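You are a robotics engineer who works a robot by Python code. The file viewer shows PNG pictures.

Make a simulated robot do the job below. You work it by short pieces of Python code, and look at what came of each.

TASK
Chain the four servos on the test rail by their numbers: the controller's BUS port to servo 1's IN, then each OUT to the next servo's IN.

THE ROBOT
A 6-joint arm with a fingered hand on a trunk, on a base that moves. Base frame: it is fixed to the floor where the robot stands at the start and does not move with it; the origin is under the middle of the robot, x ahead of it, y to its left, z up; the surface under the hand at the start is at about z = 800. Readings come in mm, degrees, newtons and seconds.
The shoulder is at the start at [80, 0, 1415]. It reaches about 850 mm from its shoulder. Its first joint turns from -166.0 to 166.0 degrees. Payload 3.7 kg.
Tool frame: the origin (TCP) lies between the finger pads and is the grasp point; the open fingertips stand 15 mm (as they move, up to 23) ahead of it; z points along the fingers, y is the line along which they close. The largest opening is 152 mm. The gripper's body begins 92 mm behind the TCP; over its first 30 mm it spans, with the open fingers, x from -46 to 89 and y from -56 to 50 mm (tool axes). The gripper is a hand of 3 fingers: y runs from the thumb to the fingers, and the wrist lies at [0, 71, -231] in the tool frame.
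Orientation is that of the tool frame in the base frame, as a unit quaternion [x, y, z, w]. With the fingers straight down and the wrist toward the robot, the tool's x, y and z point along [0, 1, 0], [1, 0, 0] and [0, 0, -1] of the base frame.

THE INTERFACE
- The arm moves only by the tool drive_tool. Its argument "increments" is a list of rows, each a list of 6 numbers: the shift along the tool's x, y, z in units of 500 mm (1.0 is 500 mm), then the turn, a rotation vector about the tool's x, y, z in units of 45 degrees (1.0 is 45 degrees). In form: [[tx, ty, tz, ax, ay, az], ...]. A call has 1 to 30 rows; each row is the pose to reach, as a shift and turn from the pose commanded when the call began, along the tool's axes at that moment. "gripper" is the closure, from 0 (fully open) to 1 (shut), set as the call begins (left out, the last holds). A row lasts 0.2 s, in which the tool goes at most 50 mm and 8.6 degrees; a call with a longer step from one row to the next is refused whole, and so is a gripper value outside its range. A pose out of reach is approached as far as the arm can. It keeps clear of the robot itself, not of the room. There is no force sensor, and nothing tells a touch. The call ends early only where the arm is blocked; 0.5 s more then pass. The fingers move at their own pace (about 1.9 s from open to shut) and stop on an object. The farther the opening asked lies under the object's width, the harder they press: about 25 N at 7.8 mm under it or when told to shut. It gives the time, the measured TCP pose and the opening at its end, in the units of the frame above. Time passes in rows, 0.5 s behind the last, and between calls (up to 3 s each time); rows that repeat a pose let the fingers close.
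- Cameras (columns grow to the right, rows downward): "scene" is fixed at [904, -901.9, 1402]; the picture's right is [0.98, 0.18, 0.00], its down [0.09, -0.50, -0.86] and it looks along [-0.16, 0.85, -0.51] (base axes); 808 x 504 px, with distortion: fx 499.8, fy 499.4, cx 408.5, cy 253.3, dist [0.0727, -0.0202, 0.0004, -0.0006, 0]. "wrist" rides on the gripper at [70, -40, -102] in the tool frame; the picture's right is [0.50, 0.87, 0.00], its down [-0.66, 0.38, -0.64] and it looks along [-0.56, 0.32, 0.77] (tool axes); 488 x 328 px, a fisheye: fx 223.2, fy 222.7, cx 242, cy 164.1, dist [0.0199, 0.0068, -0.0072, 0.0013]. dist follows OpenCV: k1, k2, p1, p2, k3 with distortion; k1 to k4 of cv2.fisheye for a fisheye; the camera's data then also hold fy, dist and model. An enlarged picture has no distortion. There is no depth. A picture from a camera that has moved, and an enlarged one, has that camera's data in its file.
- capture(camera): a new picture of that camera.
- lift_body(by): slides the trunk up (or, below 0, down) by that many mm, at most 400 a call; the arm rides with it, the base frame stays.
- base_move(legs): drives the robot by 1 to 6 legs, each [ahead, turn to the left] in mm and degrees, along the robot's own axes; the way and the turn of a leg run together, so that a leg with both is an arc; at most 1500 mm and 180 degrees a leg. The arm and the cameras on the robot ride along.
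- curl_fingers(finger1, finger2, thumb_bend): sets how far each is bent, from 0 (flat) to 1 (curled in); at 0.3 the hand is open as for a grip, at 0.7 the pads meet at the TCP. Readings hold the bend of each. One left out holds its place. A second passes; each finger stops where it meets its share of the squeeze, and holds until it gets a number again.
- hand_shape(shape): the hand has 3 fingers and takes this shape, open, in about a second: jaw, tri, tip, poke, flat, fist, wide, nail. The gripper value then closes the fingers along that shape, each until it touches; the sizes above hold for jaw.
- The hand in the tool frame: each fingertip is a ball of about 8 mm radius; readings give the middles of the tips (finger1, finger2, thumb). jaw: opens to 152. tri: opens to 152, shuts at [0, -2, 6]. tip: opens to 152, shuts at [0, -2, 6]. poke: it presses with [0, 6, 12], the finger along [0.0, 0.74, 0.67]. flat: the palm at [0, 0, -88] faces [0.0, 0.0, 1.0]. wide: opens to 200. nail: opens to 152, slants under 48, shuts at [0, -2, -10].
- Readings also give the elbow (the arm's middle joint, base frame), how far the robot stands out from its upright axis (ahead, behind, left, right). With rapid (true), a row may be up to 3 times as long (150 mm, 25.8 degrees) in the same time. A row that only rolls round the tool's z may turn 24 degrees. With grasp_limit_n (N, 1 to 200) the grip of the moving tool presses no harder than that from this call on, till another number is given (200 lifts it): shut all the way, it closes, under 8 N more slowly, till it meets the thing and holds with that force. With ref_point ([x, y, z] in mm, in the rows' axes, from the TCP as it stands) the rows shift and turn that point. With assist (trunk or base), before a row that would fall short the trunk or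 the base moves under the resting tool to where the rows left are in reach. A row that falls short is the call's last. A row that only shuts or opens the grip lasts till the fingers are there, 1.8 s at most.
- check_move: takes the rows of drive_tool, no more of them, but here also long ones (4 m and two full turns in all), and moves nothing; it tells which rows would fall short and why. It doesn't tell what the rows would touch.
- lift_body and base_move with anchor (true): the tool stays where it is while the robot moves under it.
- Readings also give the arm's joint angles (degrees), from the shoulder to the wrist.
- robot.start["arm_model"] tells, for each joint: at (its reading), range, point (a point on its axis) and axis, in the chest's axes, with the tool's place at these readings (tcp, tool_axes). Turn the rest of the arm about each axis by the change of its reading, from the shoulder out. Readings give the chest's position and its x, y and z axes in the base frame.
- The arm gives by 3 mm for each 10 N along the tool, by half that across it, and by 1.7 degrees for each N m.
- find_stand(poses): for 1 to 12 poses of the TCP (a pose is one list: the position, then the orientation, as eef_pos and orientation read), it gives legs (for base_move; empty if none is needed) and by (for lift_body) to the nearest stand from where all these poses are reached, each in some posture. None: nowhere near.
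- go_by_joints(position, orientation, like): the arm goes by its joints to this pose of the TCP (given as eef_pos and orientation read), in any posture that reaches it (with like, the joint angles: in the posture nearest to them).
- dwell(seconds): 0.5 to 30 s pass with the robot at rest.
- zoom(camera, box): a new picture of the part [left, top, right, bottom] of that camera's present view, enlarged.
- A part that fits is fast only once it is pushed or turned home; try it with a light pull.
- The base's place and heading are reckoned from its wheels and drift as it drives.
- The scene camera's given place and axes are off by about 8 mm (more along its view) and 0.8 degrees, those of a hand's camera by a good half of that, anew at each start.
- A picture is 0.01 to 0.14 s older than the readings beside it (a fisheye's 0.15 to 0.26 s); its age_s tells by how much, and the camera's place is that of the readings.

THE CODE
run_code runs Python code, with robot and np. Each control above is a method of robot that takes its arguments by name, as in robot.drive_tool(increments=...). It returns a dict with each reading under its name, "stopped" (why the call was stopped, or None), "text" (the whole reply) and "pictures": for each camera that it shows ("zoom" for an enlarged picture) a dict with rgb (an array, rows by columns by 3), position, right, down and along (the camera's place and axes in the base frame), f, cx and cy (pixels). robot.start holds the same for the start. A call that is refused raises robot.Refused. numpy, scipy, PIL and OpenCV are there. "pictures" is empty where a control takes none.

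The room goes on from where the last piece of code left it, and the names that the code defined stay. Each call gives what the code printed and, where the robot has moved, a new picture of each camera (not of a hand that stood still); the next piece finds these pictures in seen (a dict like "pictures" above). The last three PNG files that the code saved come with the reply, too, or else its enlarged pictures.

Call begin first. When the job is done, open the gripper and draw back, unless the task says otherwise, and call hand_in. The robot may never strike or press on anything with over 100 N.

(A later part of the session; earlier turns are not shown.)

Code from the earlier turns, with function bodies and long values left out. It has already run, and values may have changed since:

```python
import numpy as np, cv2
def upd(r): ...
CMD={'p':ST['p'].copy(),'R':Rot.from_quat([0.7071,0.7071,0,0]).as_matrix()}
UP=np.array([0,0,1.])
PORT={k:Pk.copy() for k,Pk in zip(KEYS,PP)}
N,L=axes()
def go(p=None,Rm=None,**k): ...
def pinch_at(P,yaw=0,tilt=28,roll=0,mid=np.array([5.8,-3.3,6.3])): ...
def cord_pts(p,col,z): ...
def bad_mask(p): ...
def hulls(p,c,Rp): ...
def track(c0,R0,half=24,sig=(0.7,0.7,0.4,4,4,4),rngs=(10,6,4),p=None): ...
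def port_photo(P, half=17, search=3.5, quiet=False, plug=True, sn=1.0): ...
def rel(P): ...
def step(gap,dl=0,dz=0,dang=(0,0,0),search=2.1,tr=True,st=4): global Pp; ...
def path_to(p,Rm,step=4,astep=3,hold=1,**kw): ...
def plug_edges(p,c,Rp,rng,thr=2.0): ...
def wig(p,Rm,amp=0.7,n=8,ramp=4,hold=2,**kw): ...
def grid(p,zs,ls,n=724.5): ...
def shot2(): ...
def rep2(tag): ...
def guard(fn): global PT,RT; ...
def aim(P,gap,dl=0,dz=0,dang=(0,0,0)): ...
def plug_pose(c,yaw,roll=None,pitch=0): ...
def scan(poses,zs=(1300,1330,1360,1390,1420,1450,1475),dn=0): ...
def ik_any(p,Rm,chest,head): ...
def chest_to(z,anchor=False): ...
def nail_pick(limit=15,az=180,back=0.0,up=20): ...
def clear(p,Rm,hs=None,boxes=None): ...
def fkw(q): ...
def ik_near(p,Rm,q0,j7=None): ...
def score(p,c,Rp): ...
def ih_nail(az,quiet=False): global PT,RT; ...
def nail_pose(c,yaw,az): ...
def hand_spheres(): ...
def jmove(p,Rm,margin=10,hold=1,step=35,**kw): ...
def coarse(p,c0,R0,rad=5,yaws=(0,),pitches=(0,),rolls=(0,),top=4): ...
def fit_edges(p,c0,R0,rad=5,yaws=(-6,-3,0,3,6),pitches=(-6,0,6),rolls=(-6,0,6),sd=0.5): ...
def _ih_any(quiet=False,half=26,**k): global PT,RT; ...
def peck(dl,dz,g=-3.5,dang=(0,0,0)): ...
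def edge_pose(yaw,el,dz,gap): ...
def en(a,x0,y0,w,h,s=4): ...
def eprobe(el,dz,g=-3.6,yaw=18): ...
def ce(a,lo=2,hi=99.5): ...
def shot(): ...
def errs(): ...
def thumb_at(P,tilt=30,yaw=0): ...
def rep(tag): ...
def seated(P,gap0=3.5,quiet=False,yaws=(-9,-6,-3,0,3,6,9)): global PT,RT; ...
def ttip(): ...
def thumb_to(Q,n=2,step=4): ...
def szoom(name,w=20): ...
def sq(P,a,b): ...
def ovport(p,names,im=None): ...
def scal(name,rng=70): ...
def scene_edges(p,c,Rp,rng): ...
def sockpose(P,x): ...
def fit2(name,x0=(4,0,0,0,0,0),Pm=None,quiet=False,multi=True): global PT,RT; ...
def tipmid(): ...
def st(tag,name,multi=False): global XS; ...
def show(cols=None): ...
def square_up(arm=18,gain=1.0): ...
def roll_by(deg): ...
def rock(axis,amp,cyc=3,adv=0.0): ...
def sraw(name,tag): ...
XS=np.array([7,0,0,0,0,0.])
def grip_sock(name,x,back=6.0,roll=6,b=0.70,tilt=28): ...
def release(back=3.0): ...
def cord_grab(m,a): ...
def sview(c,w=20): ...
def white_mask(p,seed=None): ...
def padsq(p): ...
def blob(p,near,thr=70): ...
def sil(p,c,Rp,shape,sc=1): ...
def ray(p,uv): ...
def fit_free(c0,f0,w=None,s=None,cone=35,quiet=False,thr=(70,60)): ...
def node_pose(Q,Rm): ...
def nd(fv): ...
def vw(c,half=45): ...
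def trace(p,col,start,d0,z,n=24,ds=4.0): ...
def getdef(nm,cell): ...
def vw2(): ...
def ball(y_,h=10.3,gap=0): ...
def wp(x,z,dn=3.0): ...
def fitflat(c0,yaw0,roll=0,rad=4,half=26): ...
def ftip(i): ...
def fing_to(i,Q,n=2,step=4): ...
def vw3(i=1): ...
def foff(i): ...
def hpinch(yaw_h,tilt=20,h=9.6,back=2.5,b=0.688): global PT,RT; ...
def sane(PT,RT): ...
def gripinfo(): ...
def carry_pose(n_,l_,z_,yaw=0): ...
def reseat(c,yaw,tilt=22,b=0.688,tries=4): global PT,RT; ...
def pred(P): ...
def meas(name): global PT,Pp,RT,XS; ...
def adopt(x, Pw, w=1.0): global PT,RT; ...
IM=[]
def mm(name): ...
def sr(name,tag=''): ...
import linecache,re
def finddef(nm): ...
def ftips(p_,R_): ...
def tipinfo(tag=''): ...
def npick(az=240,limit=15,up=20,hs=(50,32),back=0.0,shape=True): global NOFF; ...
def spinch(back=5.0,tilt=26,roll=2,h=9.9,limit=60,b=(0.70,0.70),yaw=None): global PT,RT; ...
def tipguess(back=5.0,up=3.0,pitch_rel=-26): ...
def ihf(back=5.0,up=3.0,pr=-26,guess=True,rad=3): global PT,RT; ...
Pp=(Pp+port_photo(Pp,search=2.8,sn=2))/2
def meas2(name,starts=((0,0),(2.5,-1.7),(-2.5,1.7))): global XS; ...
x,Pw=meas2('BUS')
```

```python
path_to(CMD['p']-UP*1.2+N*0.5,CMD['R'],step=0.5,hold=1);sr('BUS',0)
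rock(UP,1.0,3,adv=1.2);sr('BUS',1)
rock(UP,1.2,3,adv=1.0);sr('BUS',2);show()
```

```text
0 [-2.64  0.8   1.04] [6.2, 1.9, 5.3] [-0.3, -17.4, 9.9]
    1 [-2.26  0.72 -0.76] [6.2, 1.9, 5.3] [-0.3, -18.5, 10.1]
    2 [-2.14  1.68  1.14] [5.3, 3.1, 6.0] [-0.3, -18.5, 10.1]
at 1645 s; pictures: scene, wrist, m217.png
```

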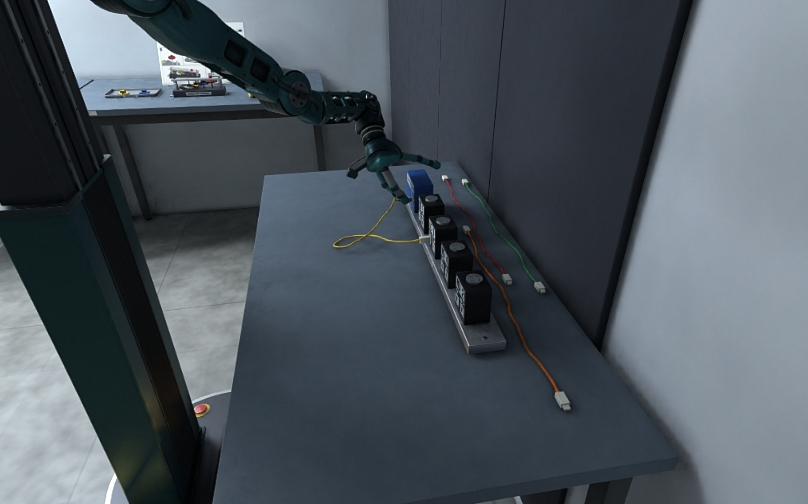

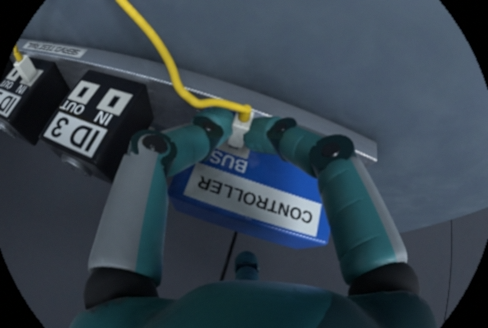

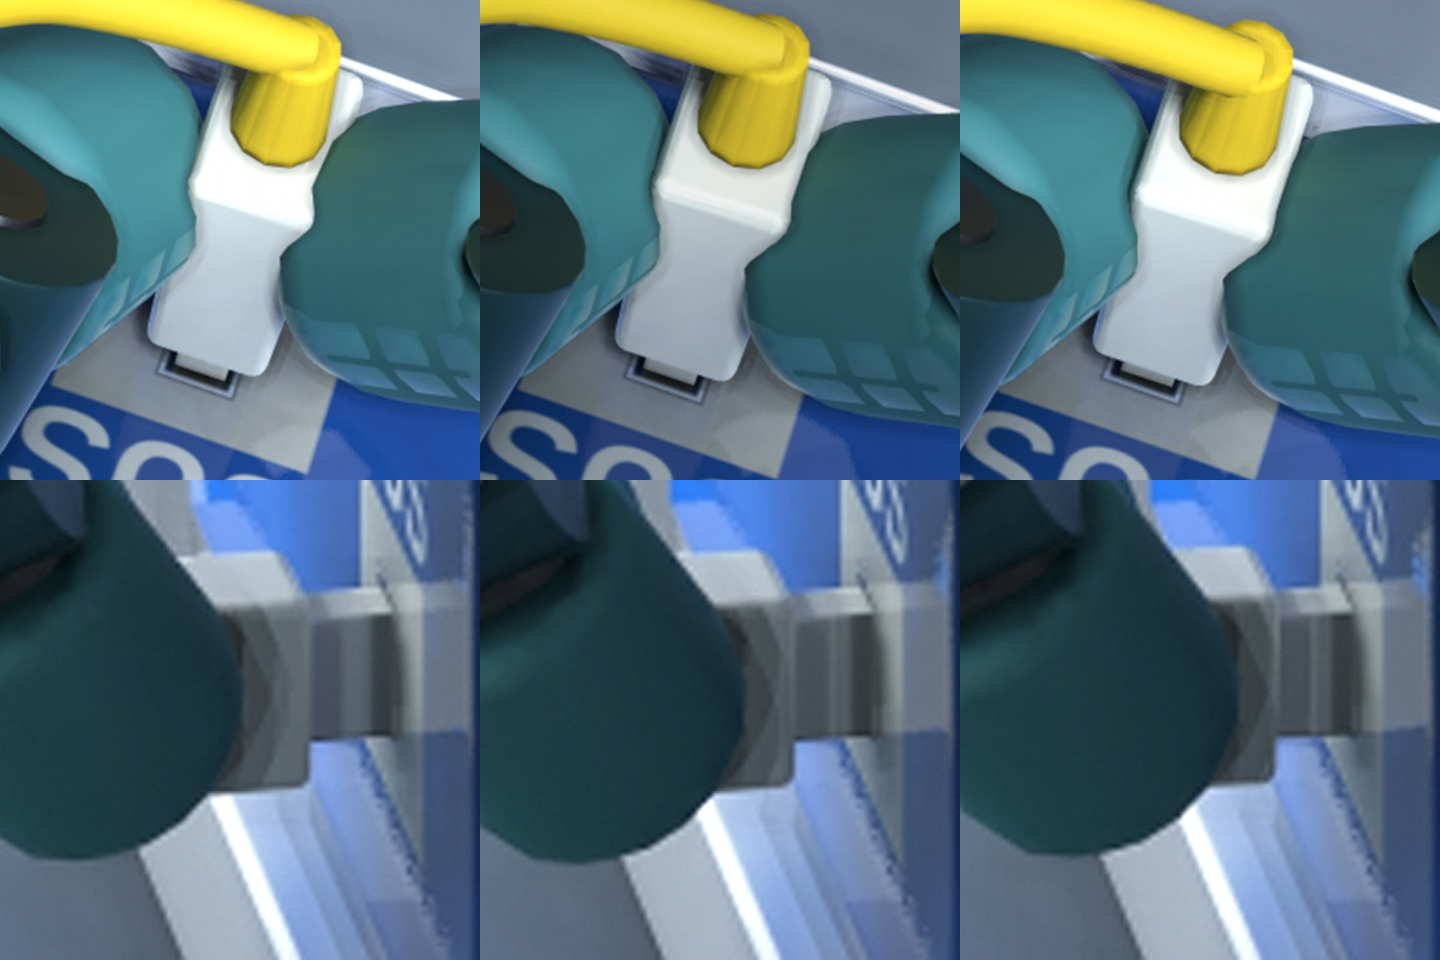

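```python
ks=[int(k[4:]) for k,v in linecache.cache.items() if k.startswith('code') and len(v)>2 and ("1IN" in ''.join(v[2])) and int(k[4:])<203];print(sorted(ks))
r=finddef('seated');print(r[0])
ks2=[int(k[4:]) for k,v in linecache.cache.items() if k.startswith('code') and len(v)>2 and ("def seated" in ''.join(v[2]))];print(ks2)
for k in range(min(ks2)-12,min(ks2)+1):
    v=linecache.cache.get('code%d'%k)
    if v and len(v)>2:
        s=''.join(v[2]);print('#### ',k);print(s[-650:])
```

```text
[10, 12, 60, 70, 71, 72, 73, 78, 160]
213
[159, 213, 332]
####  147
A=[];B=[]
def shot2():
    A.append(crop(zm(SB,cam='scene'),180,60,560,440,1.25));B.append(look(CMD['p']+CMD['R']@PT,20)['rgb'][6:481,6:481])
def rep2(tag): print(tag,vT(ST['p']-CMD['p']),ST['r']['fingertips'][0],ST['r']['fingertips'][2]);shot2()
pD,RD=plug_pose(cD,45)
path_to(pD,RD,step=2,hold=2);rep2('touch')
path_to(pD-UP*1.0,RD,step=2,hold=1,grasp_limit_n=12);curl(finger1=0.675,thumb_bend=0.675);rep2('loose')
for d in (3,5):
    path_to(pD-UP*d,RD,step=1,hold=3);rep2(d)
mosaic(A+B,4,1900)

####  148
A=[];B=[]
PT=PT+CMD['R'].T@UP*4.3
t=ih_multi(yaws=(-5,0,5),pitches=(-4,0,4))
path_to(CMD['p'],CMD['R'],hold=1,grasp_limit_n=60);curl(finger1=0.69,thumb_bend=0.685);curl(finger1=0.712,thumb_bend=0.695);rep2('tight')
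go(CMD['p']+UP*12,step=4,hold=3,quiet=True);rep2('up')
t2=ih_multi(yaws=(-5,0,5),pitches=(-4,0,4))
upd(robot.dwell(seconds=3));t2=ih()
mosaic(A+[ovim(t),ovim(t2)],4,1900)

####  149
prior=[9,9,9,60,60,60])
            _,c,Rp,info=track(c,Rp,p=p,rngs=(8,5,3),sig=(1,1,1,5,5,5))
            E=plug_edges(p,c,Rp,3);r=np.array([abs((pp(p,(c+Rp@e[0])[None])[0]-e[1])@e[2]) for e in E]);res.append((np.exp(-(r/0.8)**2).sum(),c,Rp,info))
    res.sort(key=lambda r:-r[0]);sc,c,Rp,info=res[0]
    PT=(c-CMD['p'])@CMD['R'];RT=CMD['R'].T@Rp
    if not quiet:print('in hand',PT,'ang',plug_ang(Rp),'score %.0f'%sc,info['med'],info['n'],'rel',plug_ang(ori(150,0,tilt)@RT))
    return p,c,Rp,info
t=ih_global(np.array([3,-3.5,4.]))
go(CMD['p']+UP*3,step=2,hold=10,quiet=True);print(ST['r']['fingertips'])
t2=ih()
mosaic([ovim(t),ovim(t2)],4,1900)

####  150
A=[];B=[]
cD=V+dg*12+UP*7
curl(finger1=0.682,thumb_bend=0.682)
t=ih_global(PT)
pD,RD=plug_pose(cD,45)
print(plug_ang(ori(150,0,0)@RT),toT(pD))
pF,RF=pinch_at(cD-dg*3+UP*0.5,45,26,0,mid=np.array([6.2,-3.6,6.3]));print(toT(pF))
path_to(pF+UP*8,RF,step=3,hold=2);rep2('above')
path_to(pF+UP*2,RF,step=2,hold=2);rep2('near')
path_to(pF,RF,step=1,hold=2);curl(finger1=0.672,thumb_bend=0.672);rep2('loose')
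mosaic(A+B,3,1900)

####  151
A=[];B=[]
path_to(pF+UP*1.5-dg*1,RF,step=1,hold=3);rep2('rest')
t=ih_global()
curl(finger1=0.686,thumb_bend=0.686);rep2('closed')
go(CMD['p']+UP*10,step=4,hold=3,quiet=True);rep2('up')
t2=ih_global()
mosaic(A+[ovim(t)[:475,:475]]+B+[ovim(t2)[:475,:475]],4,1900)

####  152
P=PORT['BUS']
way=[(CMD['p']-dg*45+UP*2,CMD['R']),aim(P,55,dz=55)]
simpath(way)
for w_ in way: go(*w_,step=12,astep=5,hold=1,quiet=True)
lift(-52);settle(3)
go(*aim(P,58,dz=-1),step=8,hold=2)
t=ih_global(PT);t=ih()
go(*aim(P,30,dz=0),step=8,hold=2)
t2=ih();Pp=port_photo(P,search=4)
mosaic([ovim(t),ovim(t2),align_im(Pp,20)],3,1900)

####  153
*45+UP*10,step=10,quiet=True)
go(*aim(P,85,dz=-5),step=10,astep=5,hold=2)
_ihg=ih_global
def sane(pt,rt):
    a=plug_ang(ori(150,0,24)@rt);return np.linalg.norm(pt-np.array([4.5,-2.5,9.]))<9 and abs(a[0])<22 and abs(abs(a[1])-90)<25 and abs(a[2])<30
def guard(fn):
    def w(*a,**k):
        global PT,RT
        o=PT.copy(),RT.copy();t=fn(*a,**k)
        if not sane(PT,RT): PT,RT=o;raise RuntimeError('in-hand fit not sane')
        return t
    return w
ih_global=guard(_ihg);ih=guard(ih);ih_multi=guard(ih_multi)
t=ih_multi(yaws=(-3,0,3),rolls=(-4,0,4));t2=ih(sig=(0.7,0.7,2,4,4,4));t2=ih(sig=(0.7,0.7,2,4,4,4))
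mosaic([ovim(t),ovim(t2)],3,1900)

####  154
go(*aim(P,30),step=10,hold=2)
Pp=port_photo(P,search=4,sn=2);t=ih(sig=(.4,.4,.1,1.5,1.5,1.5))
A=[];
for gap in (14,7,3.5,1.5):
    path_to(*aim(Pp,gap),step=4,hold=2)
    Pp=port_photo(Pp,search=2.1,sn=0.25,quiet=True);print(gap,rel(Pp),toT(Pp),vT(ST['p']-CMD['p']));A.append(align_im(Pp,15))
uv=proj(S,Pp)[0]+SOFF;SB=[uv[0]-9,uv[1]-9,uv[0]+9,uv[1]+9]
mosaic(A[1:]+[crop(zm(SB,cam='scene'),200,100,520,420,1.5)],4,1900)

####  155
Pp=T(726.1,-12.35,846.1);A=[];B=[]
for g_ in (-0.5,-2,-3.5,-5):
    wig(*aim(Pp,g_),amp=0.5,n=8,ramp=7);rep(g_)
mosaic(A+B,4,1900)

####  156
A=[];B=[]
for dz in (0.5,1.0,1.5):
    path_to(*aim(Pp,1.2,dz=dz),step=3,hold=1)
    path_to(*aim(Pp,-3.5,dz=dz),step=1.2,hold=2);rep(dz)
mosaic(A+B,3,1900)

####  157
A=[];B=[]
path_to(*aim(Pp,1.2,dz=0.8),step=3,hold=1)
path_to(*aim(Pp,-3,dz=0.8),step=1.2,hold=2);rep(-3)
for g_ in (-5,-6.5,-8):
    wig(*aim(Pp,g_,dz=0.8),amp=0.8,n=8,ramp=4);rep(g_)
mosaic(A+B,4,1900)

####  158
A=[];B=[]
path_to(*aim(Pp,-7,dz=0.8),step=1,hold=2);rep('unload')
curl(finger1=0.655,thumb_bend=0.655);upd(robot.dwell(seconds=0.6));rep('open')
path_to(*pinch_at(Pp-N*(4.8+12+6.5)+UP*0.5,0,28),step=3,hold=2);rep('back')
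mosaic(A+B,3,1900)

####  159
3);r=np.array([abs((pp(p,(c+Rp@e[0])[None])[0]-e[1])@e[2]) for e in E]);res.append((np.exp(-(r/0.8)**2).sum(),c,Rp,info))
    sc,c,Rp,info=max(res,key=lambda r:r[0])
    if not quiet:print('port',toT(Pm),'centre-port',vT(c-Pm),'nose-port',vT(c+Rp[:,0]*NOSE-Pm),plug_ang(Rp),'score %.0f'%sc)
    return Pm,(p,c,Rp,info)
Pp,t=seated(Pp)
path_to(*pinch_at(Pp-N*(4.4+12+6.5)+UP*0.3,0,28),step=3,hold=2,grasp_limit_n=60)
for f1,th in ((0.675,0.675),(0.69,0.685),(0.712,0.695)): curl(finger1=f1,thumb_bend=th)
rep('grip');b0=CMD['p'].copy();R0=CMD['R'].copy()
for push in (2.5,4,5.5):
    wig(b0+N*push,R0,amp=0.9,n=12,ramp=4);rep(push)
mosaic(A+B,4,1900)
at 1645 s; pictures: none, as the robot has not moved
```

```python
rock(UP,2.2,3,adv=0.6);sr('BUS',1)
rock(L,1.6,3,adv=0.6);sr('BUS',2)
XS=np.array([2.6,0,0,0,0,0.]);st('now','BUS',True);show()
```

```text
1 [-0.32  0.73 -1.36] [5.3, 3.1, 6.0] [-0.3, -18.5, 10.1]
    2 [-1.71  0.08 -0.86] [5.3, 3.1, 6.0] [-0.3, -18.5, 10.1]
BUS depth 4.0  l -0.1 z -0.0  yaw 3.0 pitch -1.2 roll -1.1 score 55 [52, 15] port [ 1.8 -0.9  0.6]
    now [-1.71  0.08 -0.86] [5.3, 3.1, 6.0] [-0.3, -18.5, 10.1]
at 1654 s; pictures: scene, wrist, m218.png
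```

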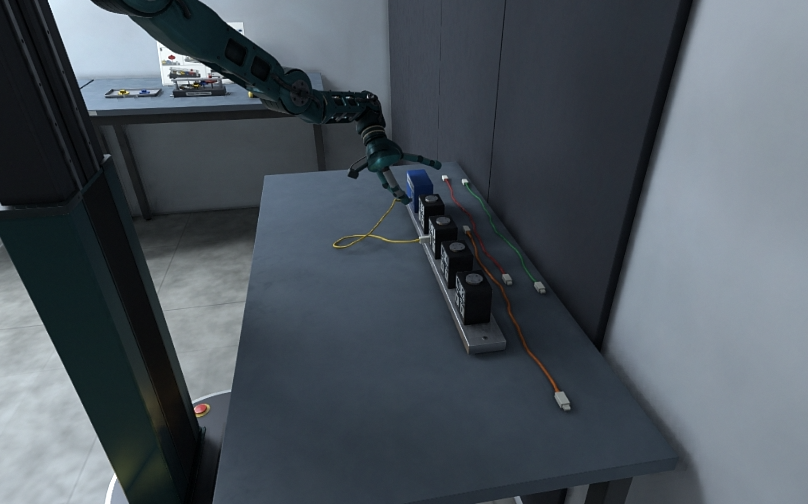

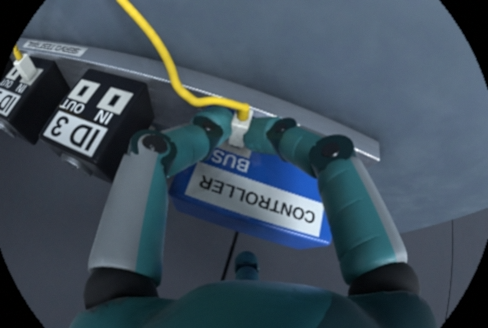

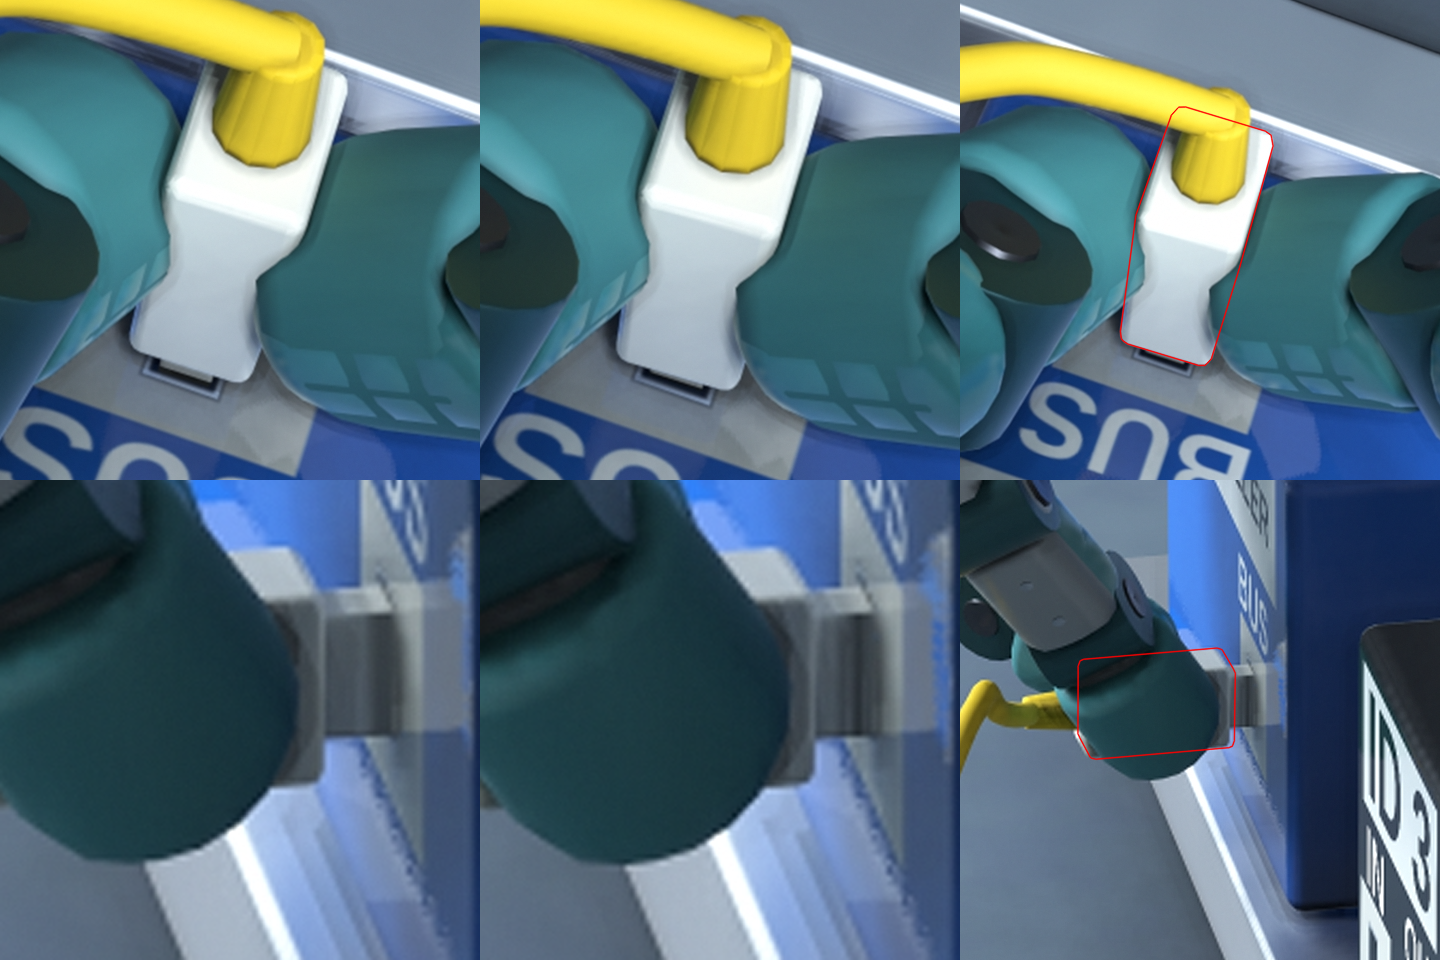

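```python
path_to(CMD['p']+L*0.7,CMD['R'],step=0.5)
rock(L,2.0,4,adv=1.0);sr('BUS',1)
rock(L,2.0,4,adv=1.0);sr('BUS',2)
XS=np.array([5.5,0,0,0,0,0.]);st('now','BUS',True);show()
```

```text
1 [-0.28  1.22  0.34] [5.3, 3.1, 6.0] [-0.3, -18.5, 10.1]
    2 [-1.92  2.33  1.14] [5.3, 3.1, 6.0] [-0.3, -18.5, 10.1]
BUS depth 4.4  l -0.2 z 0.2  yaw 0.5 pitch -3.9 roll -1.8 score 59 [49, 20] port [ 1.8 -1.1  0.4]
    now [-1.92  2.33  1.14] [5.3, 3.1, 6.0] [-0.3, -18.5, 10.1]
at 1665 s; pictures: scene, wrist, m219.png
```

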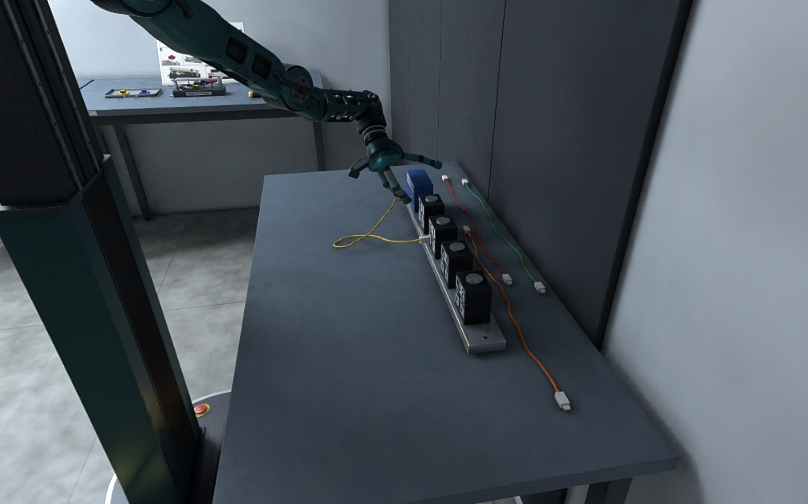

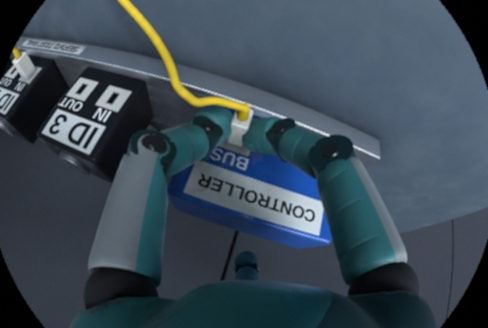

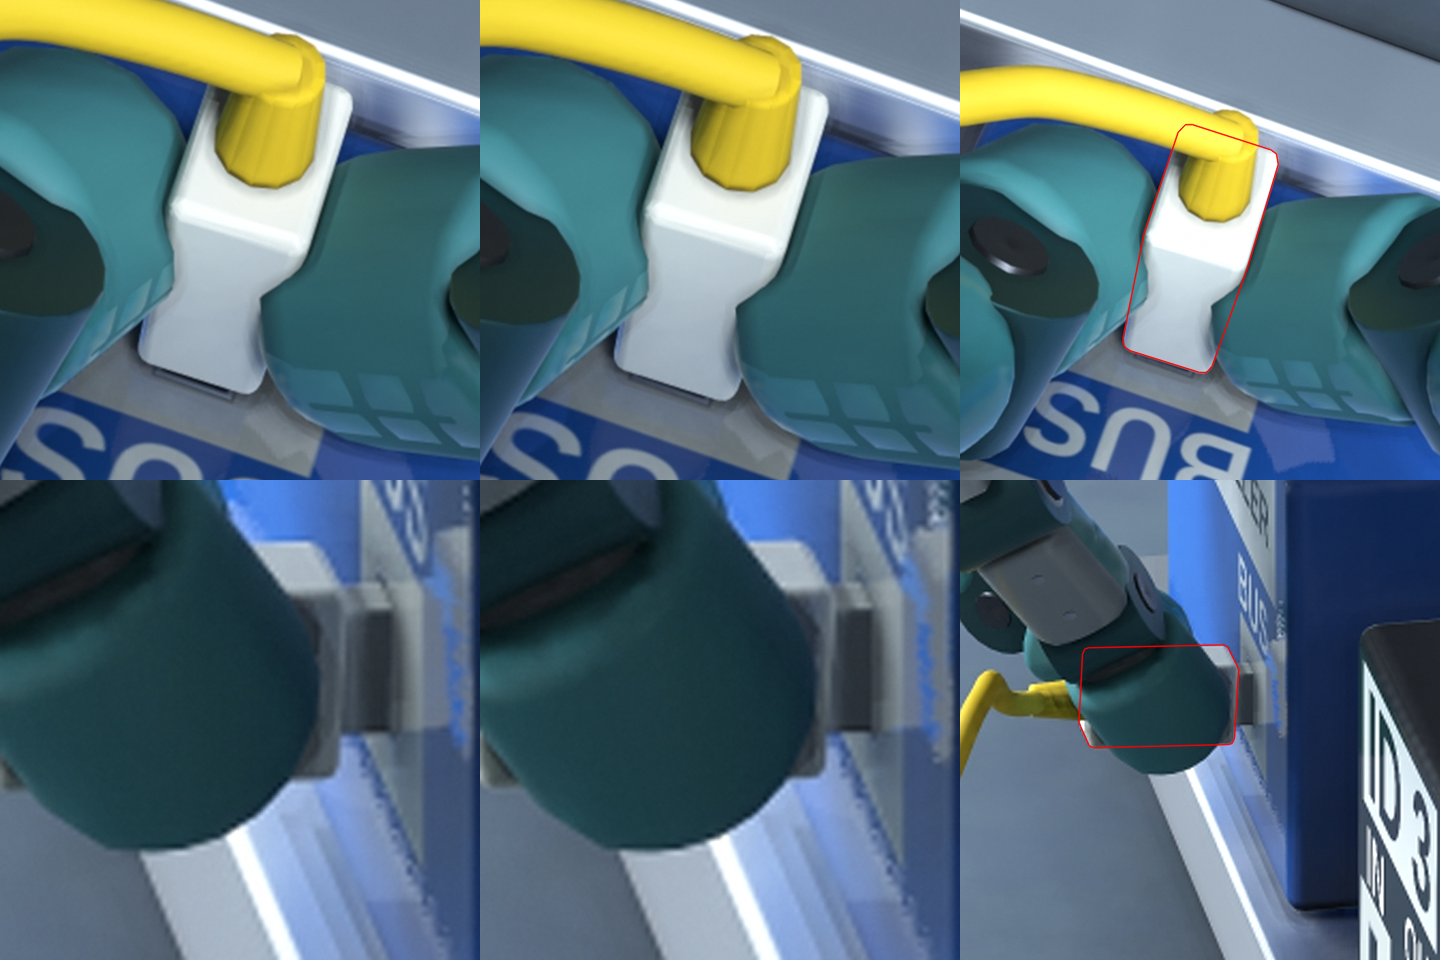

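```python
path_to(CMD['p']-UP*1.2,CMD['R'],step=0.6,hold=1)
path_to(CMD['p']-N*1.2,CMD['R'],step=0.6,hold=1)
upd(robot.curl_fingers(finger1=0.6,thumb_bend=0.6));sr('BUS','open')
go(CMD['p']+UP*10-N*2,step=5,quiet=True)
go(*pinch_at(Pp-N*30+UP*24,0,28),step=6,hold=2,quiet=True)
st('free','BUS',True);show()
```

```text
open [ 0.24  1.2  -0.26] [22.4, 13.3, 5.7] [0.4, -27.6, 6.3]
BUS depth 4.4  l -0.1 z 0.2  yaw 0.5 pitch -0.7 roll -1.4 score 161 [152, 57] port [ 1.1 -1.9 -0.2]
    free [-0.54  1.83 -0.31] [24.3, 14.2, 5.8] [0.2, -26.6, 6.2]
at 1671 s; pictures: scene, wrist, m220.png
```

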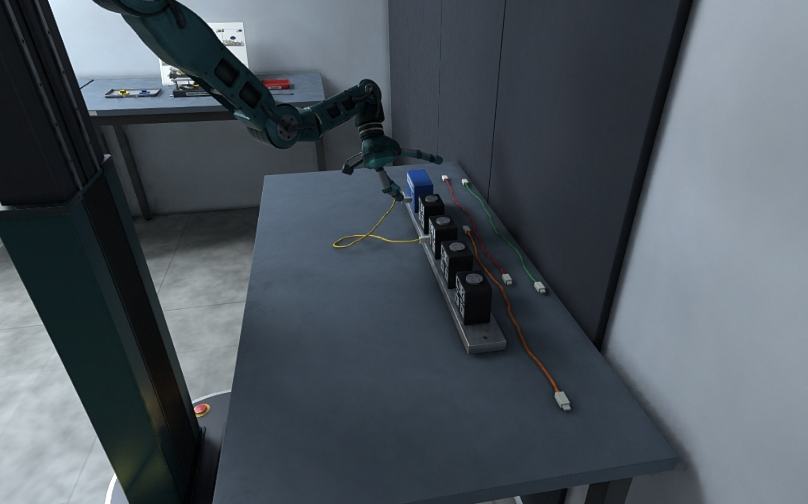

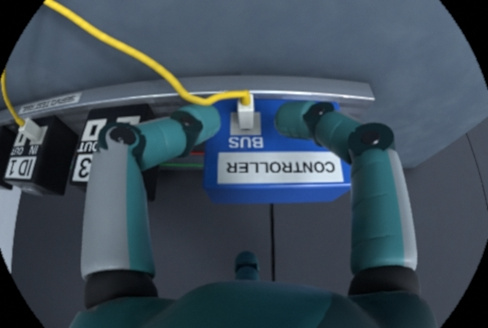

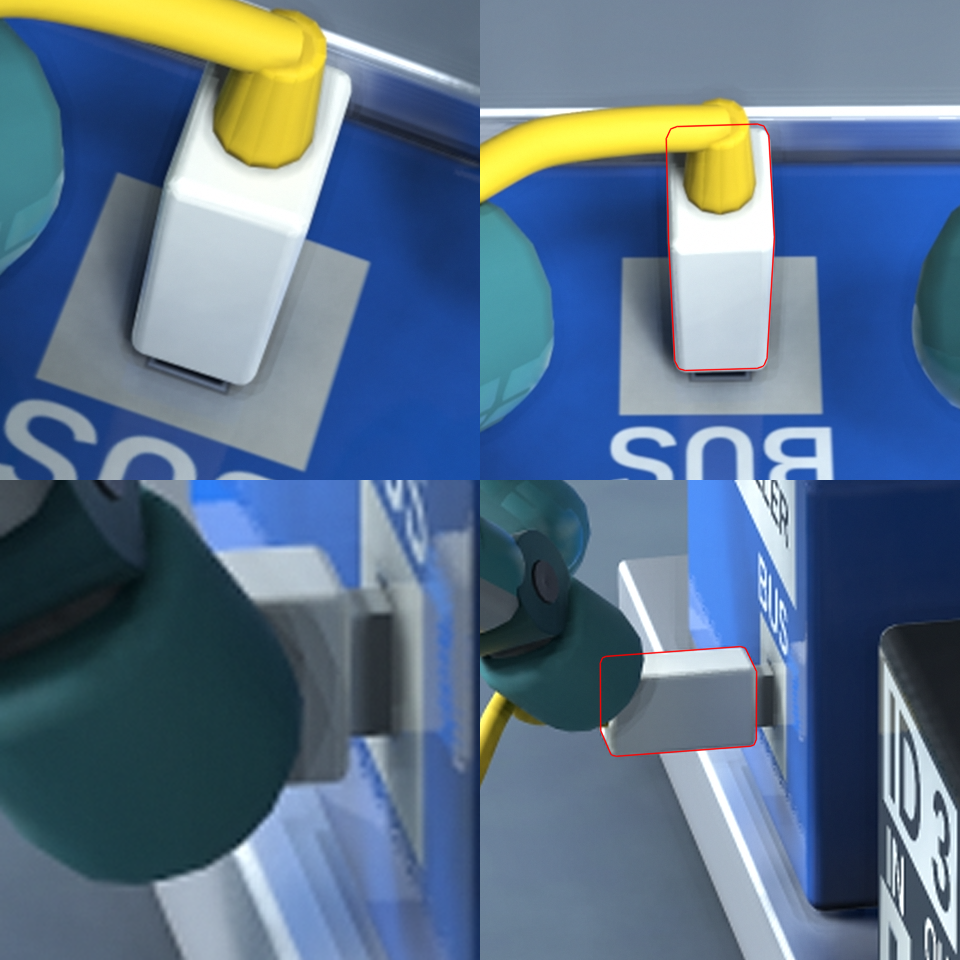

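```python
Pp=PORT['BUS']+N*1.4-L*1.4
grip_sock('BUS',XS,back=6.5,roll=2);tipinfo();sr('BUS','grip')
path_to(CMD['p']+N*2.0,CMD['R'],step=0.7);sr('BUS','load')
rock(L,2.0,4,adv=1.5);sr('BUS',1);show()
```

```text
tips [[11.6, 7.0, 9.1], [-100.9, 57.8, -13.1], [-0.2, -8.1, 7.6]] [0.66, 0.0, 0.7]
mid-G [ 0.75  2.37 -1.48]
 [11.6  7.   9.1] [-0.2 -8.1  7.6] [0.66, 0.0, 0.7] d 19.2 roll -6.2 yaw 4.6 z [np.float64(43.1), np.float64(45.2)] [-1.52  0.07 -0.42]
    grip [-1.52  0.07 -0.42] [11.6, 7.0, 9.1] [-0.2, -8.1, 7.6]
    load [-3.    0.3  -1.02] [11.6, 7.0, 9.1] [-0.2, -8.1, 7.6]
    1 [-3.51 -0.73 -1.22] [12.9, 7.1, 8.2] [0.4, -9.3, 6.0]
at 1682 s; pictures: scene, wrist, m221.png
```

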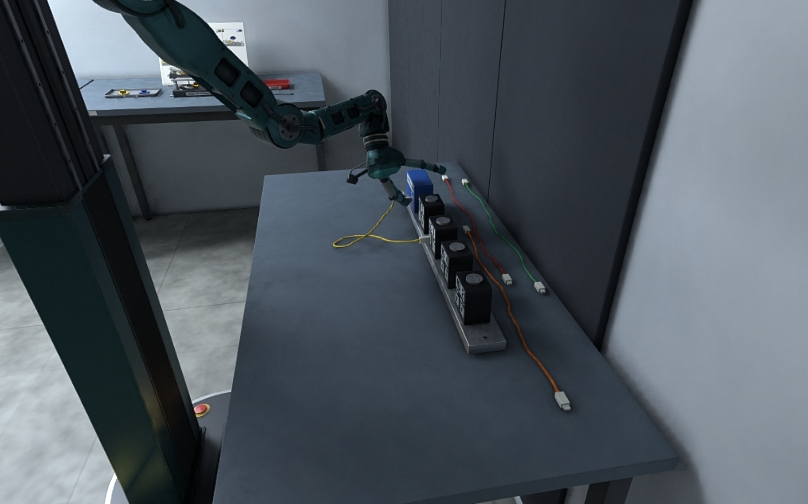

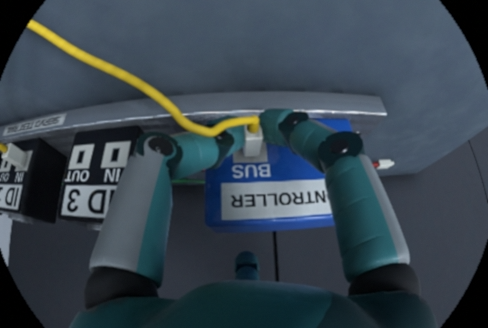

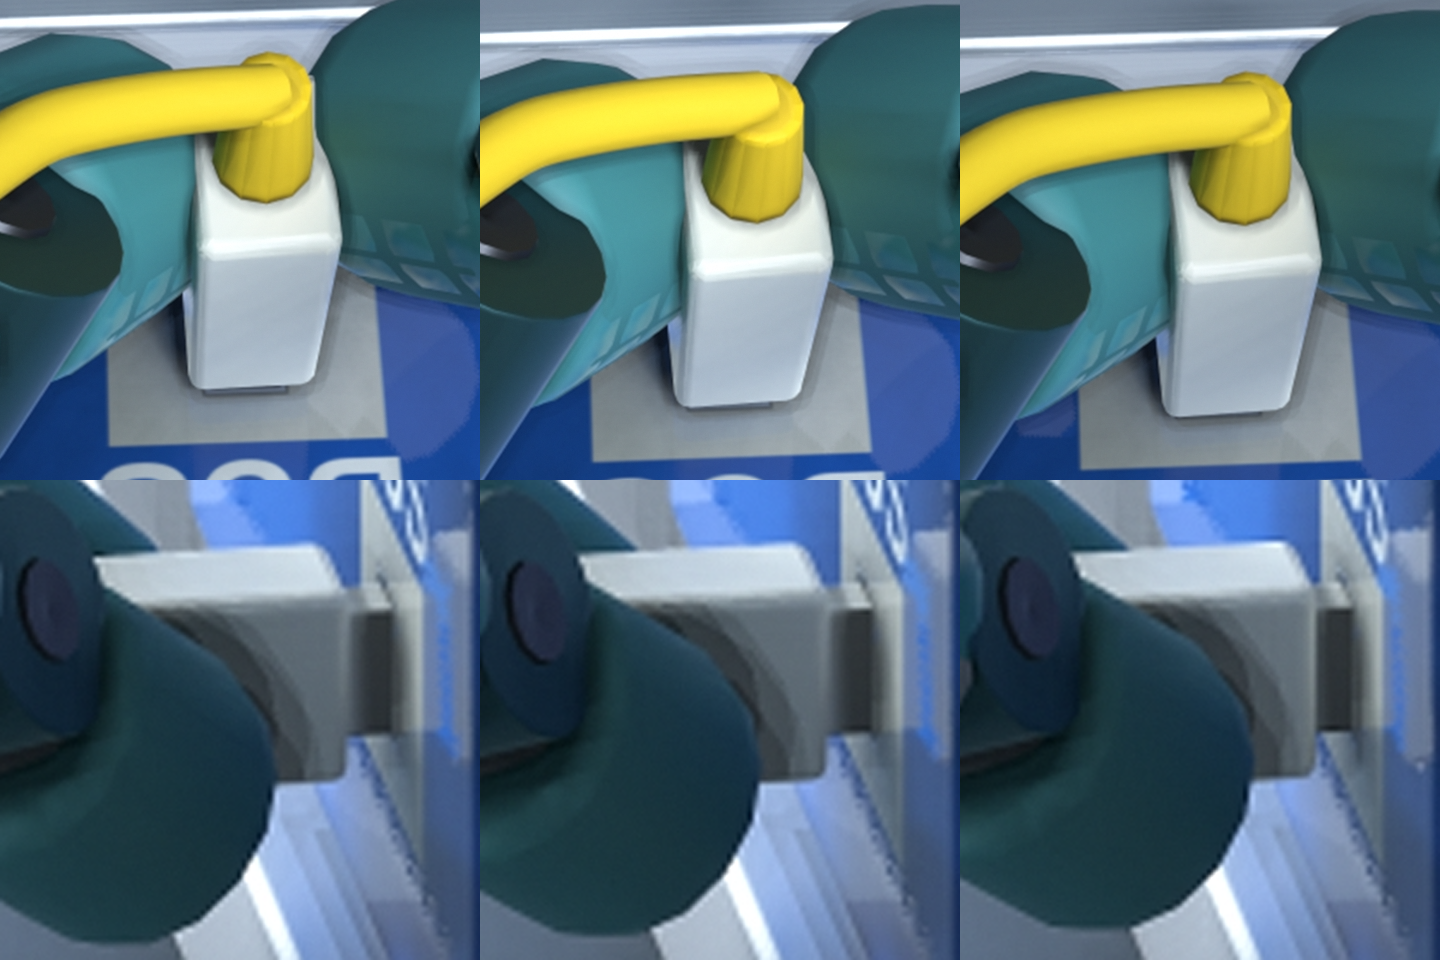

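```python
path_to(CMD['p']-L*1.5,CMD['R'],step=0.7)
rock(L,2.4,4,adv=1.0);sr('BUS',1)
rock(UP,2.4,4,adv=0.8);sr('BUS',2)
rock(L,2.4,4,adv=0.8);sr('BUS',3);show()
```

```text
1 [-3.23 -0.91 -0.82] [13.8, 7.8, 9.1] [0.4, -8.0, 6.3]
    2 [-3.49 -0.9  -1.02] [13.8, 7.8, 9.1] [0.4, -8.0, 6.3]
    3 [-3.18 -0.8  -2.02] [14.1, 7.4, 10.3] [0.2, -7.0, 5.8]
at 1699 s; pictures: scene, wrist, m222.png
```

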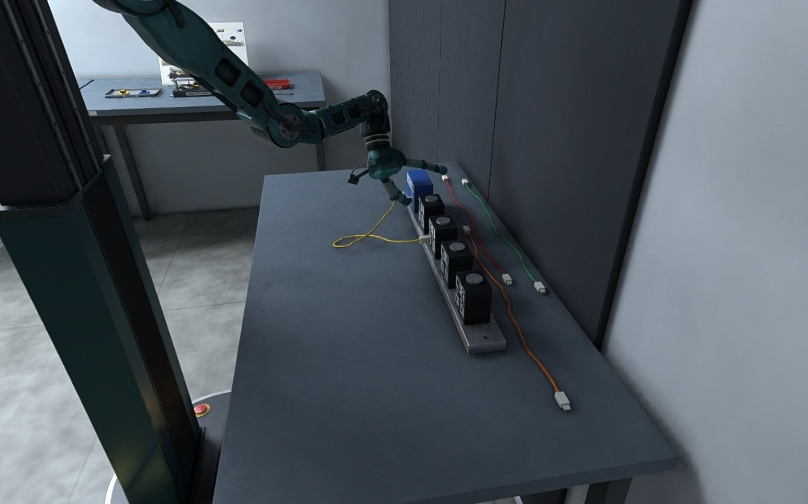

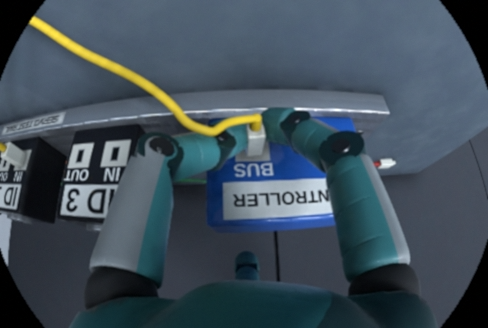

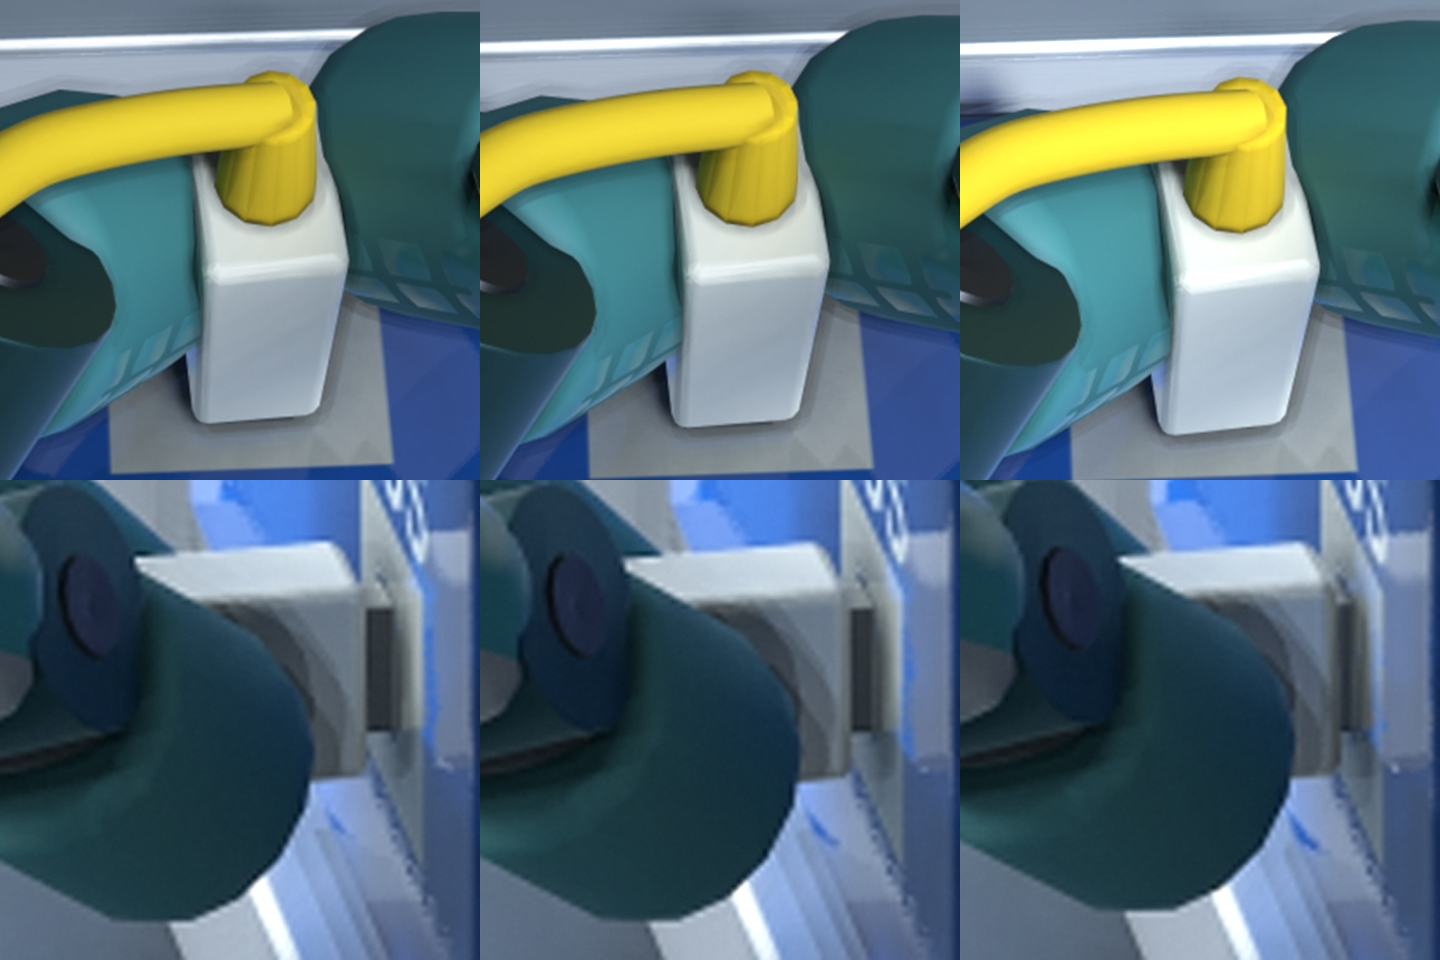

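```python
roll_by(5)
rock(L,2.4,4,adv=1.0);sr('BUS',1)
rock(UP,2.4,4,adv=0.8);sr('BUS',2)
rock(L,2.4,4,adv=0.8);sr('BUS',3);show()
```

```text
1 [-2.31 -1.81 -0.5 ] [14.9, 8.3, 9.7] [-0.8, -5.9, 5.3]
    2 [-2.7  -1.87 -0.8 ] [14.9, 8.3, 9.7] [-0.3, -6.1, 3.6]
    3 [-5.12 -1.34 -0.8 ] [14.6, 9.3, 10.4] [0.2, -4.8, 3.9]
at 1717 s; pictures: scene, wrist, m223.png
```

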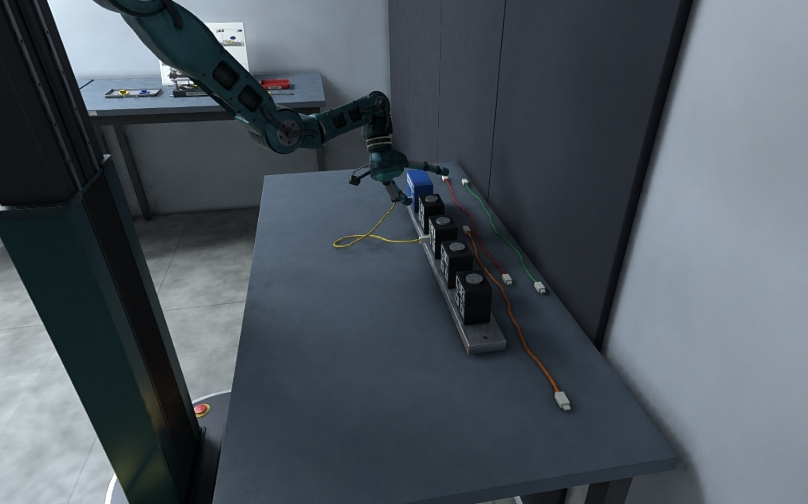

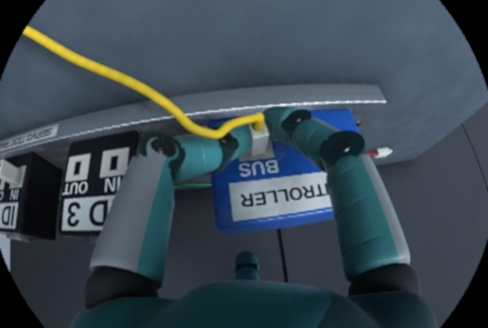

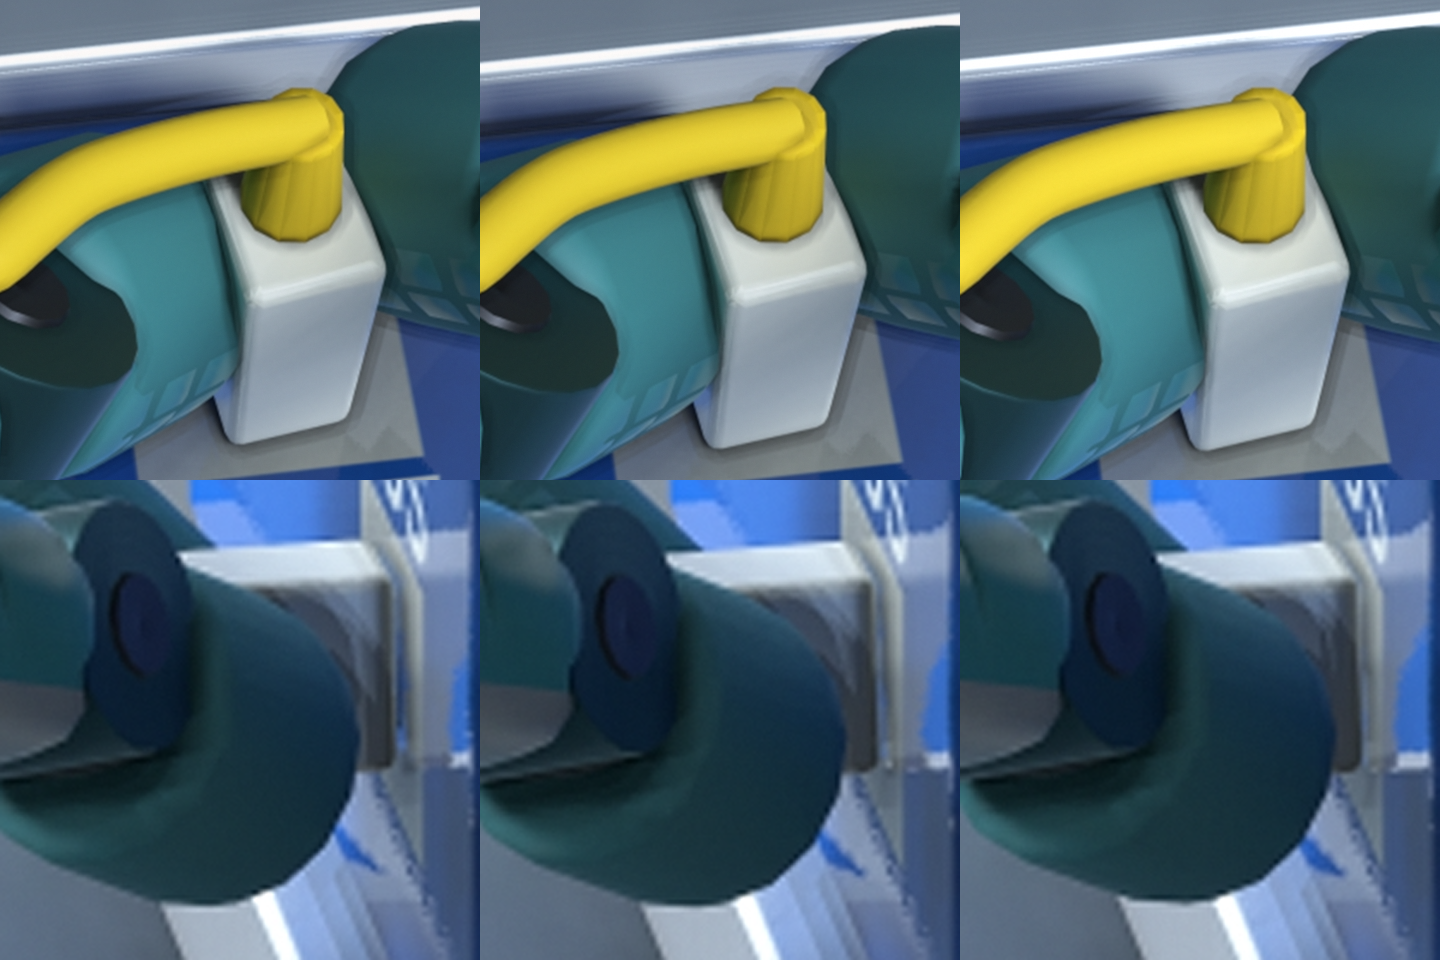

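```python
release(3.0);XS=np.array([8,0,0,0,0,0.]);st('free','BUS',True);sr('BUS');show()
```

```text
Traceback (most recent call last):
  File "code339", line 1, in <module>
    release(3.0);XS=np.array([8,0,0,0,0,0.]);st('free','BUS',True);sr('BUS');show()
    ~~~~~~~^^^^^
  File "code223", line 11, in release
    go(*pinch_at(Pp-N*34+UP*26,0,28),step=6,hold=2,quiet=True)
    ~~^^^^^^^^^^^^^^^^^^^^^^^^^^^^^^^^^^^^^^^^^^^^^^^^^^^^^^^^
  File "code27", line 12, in go
    if w>1: raise RuntimeError('not reachable in sim %.1f %s'%(w,q))
            ^^^^^^^^^^^^^^^^^^^^^^^^^^^^^^^^^^^^^^^^^^^^^^^^^^^^^^^^
RuntimeError: not reachable in sim 1.1 [ -38.63   31.61    0.     68.25  -32.25 -115.    -22.88]
at 1720 s; pictures: scene, wrist
```

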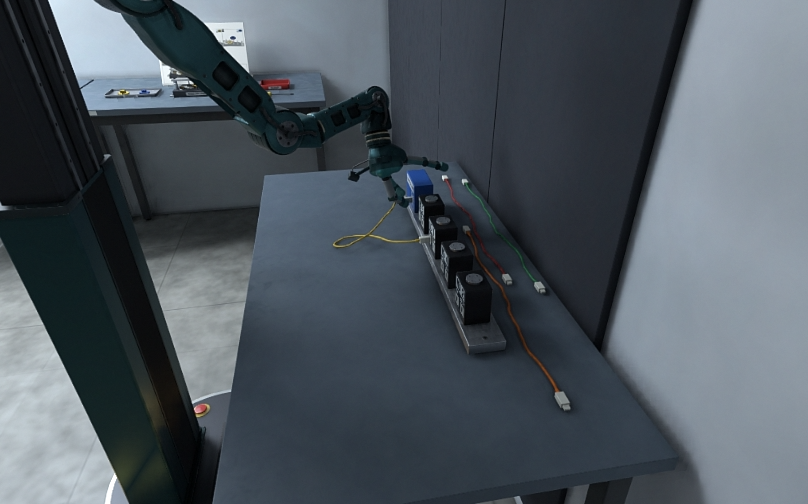

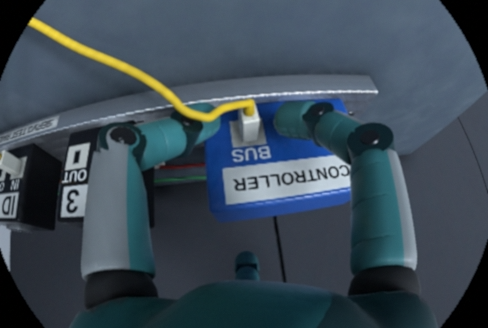

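```python
go(*pinch_at(Pp-N*24+UP*26,0,28,2),step=6,hold=2,quiet=True)
XS=np.array([8,0,0,0,0,0.]);st('free','BUS',True);sr('BUS');show()
```

```text
BUS depth 8.1  l -0.0 z 0.2  yaw -0.7 pitch 0.6 roll -4.1 score 177 [149, 40] port [ 0.  -1.5  0.3]
    free [0.93 0.63 0.61] [23.1, 13.1, 5.7] [-0.5, -26.7, 6.1]
     [0.93 0.63 0.61] [23.1, 13.1, 5.7] [-0.5, -26.7, 6.1]
at 1721 s; pictures: scene, wrist, m224.png
```

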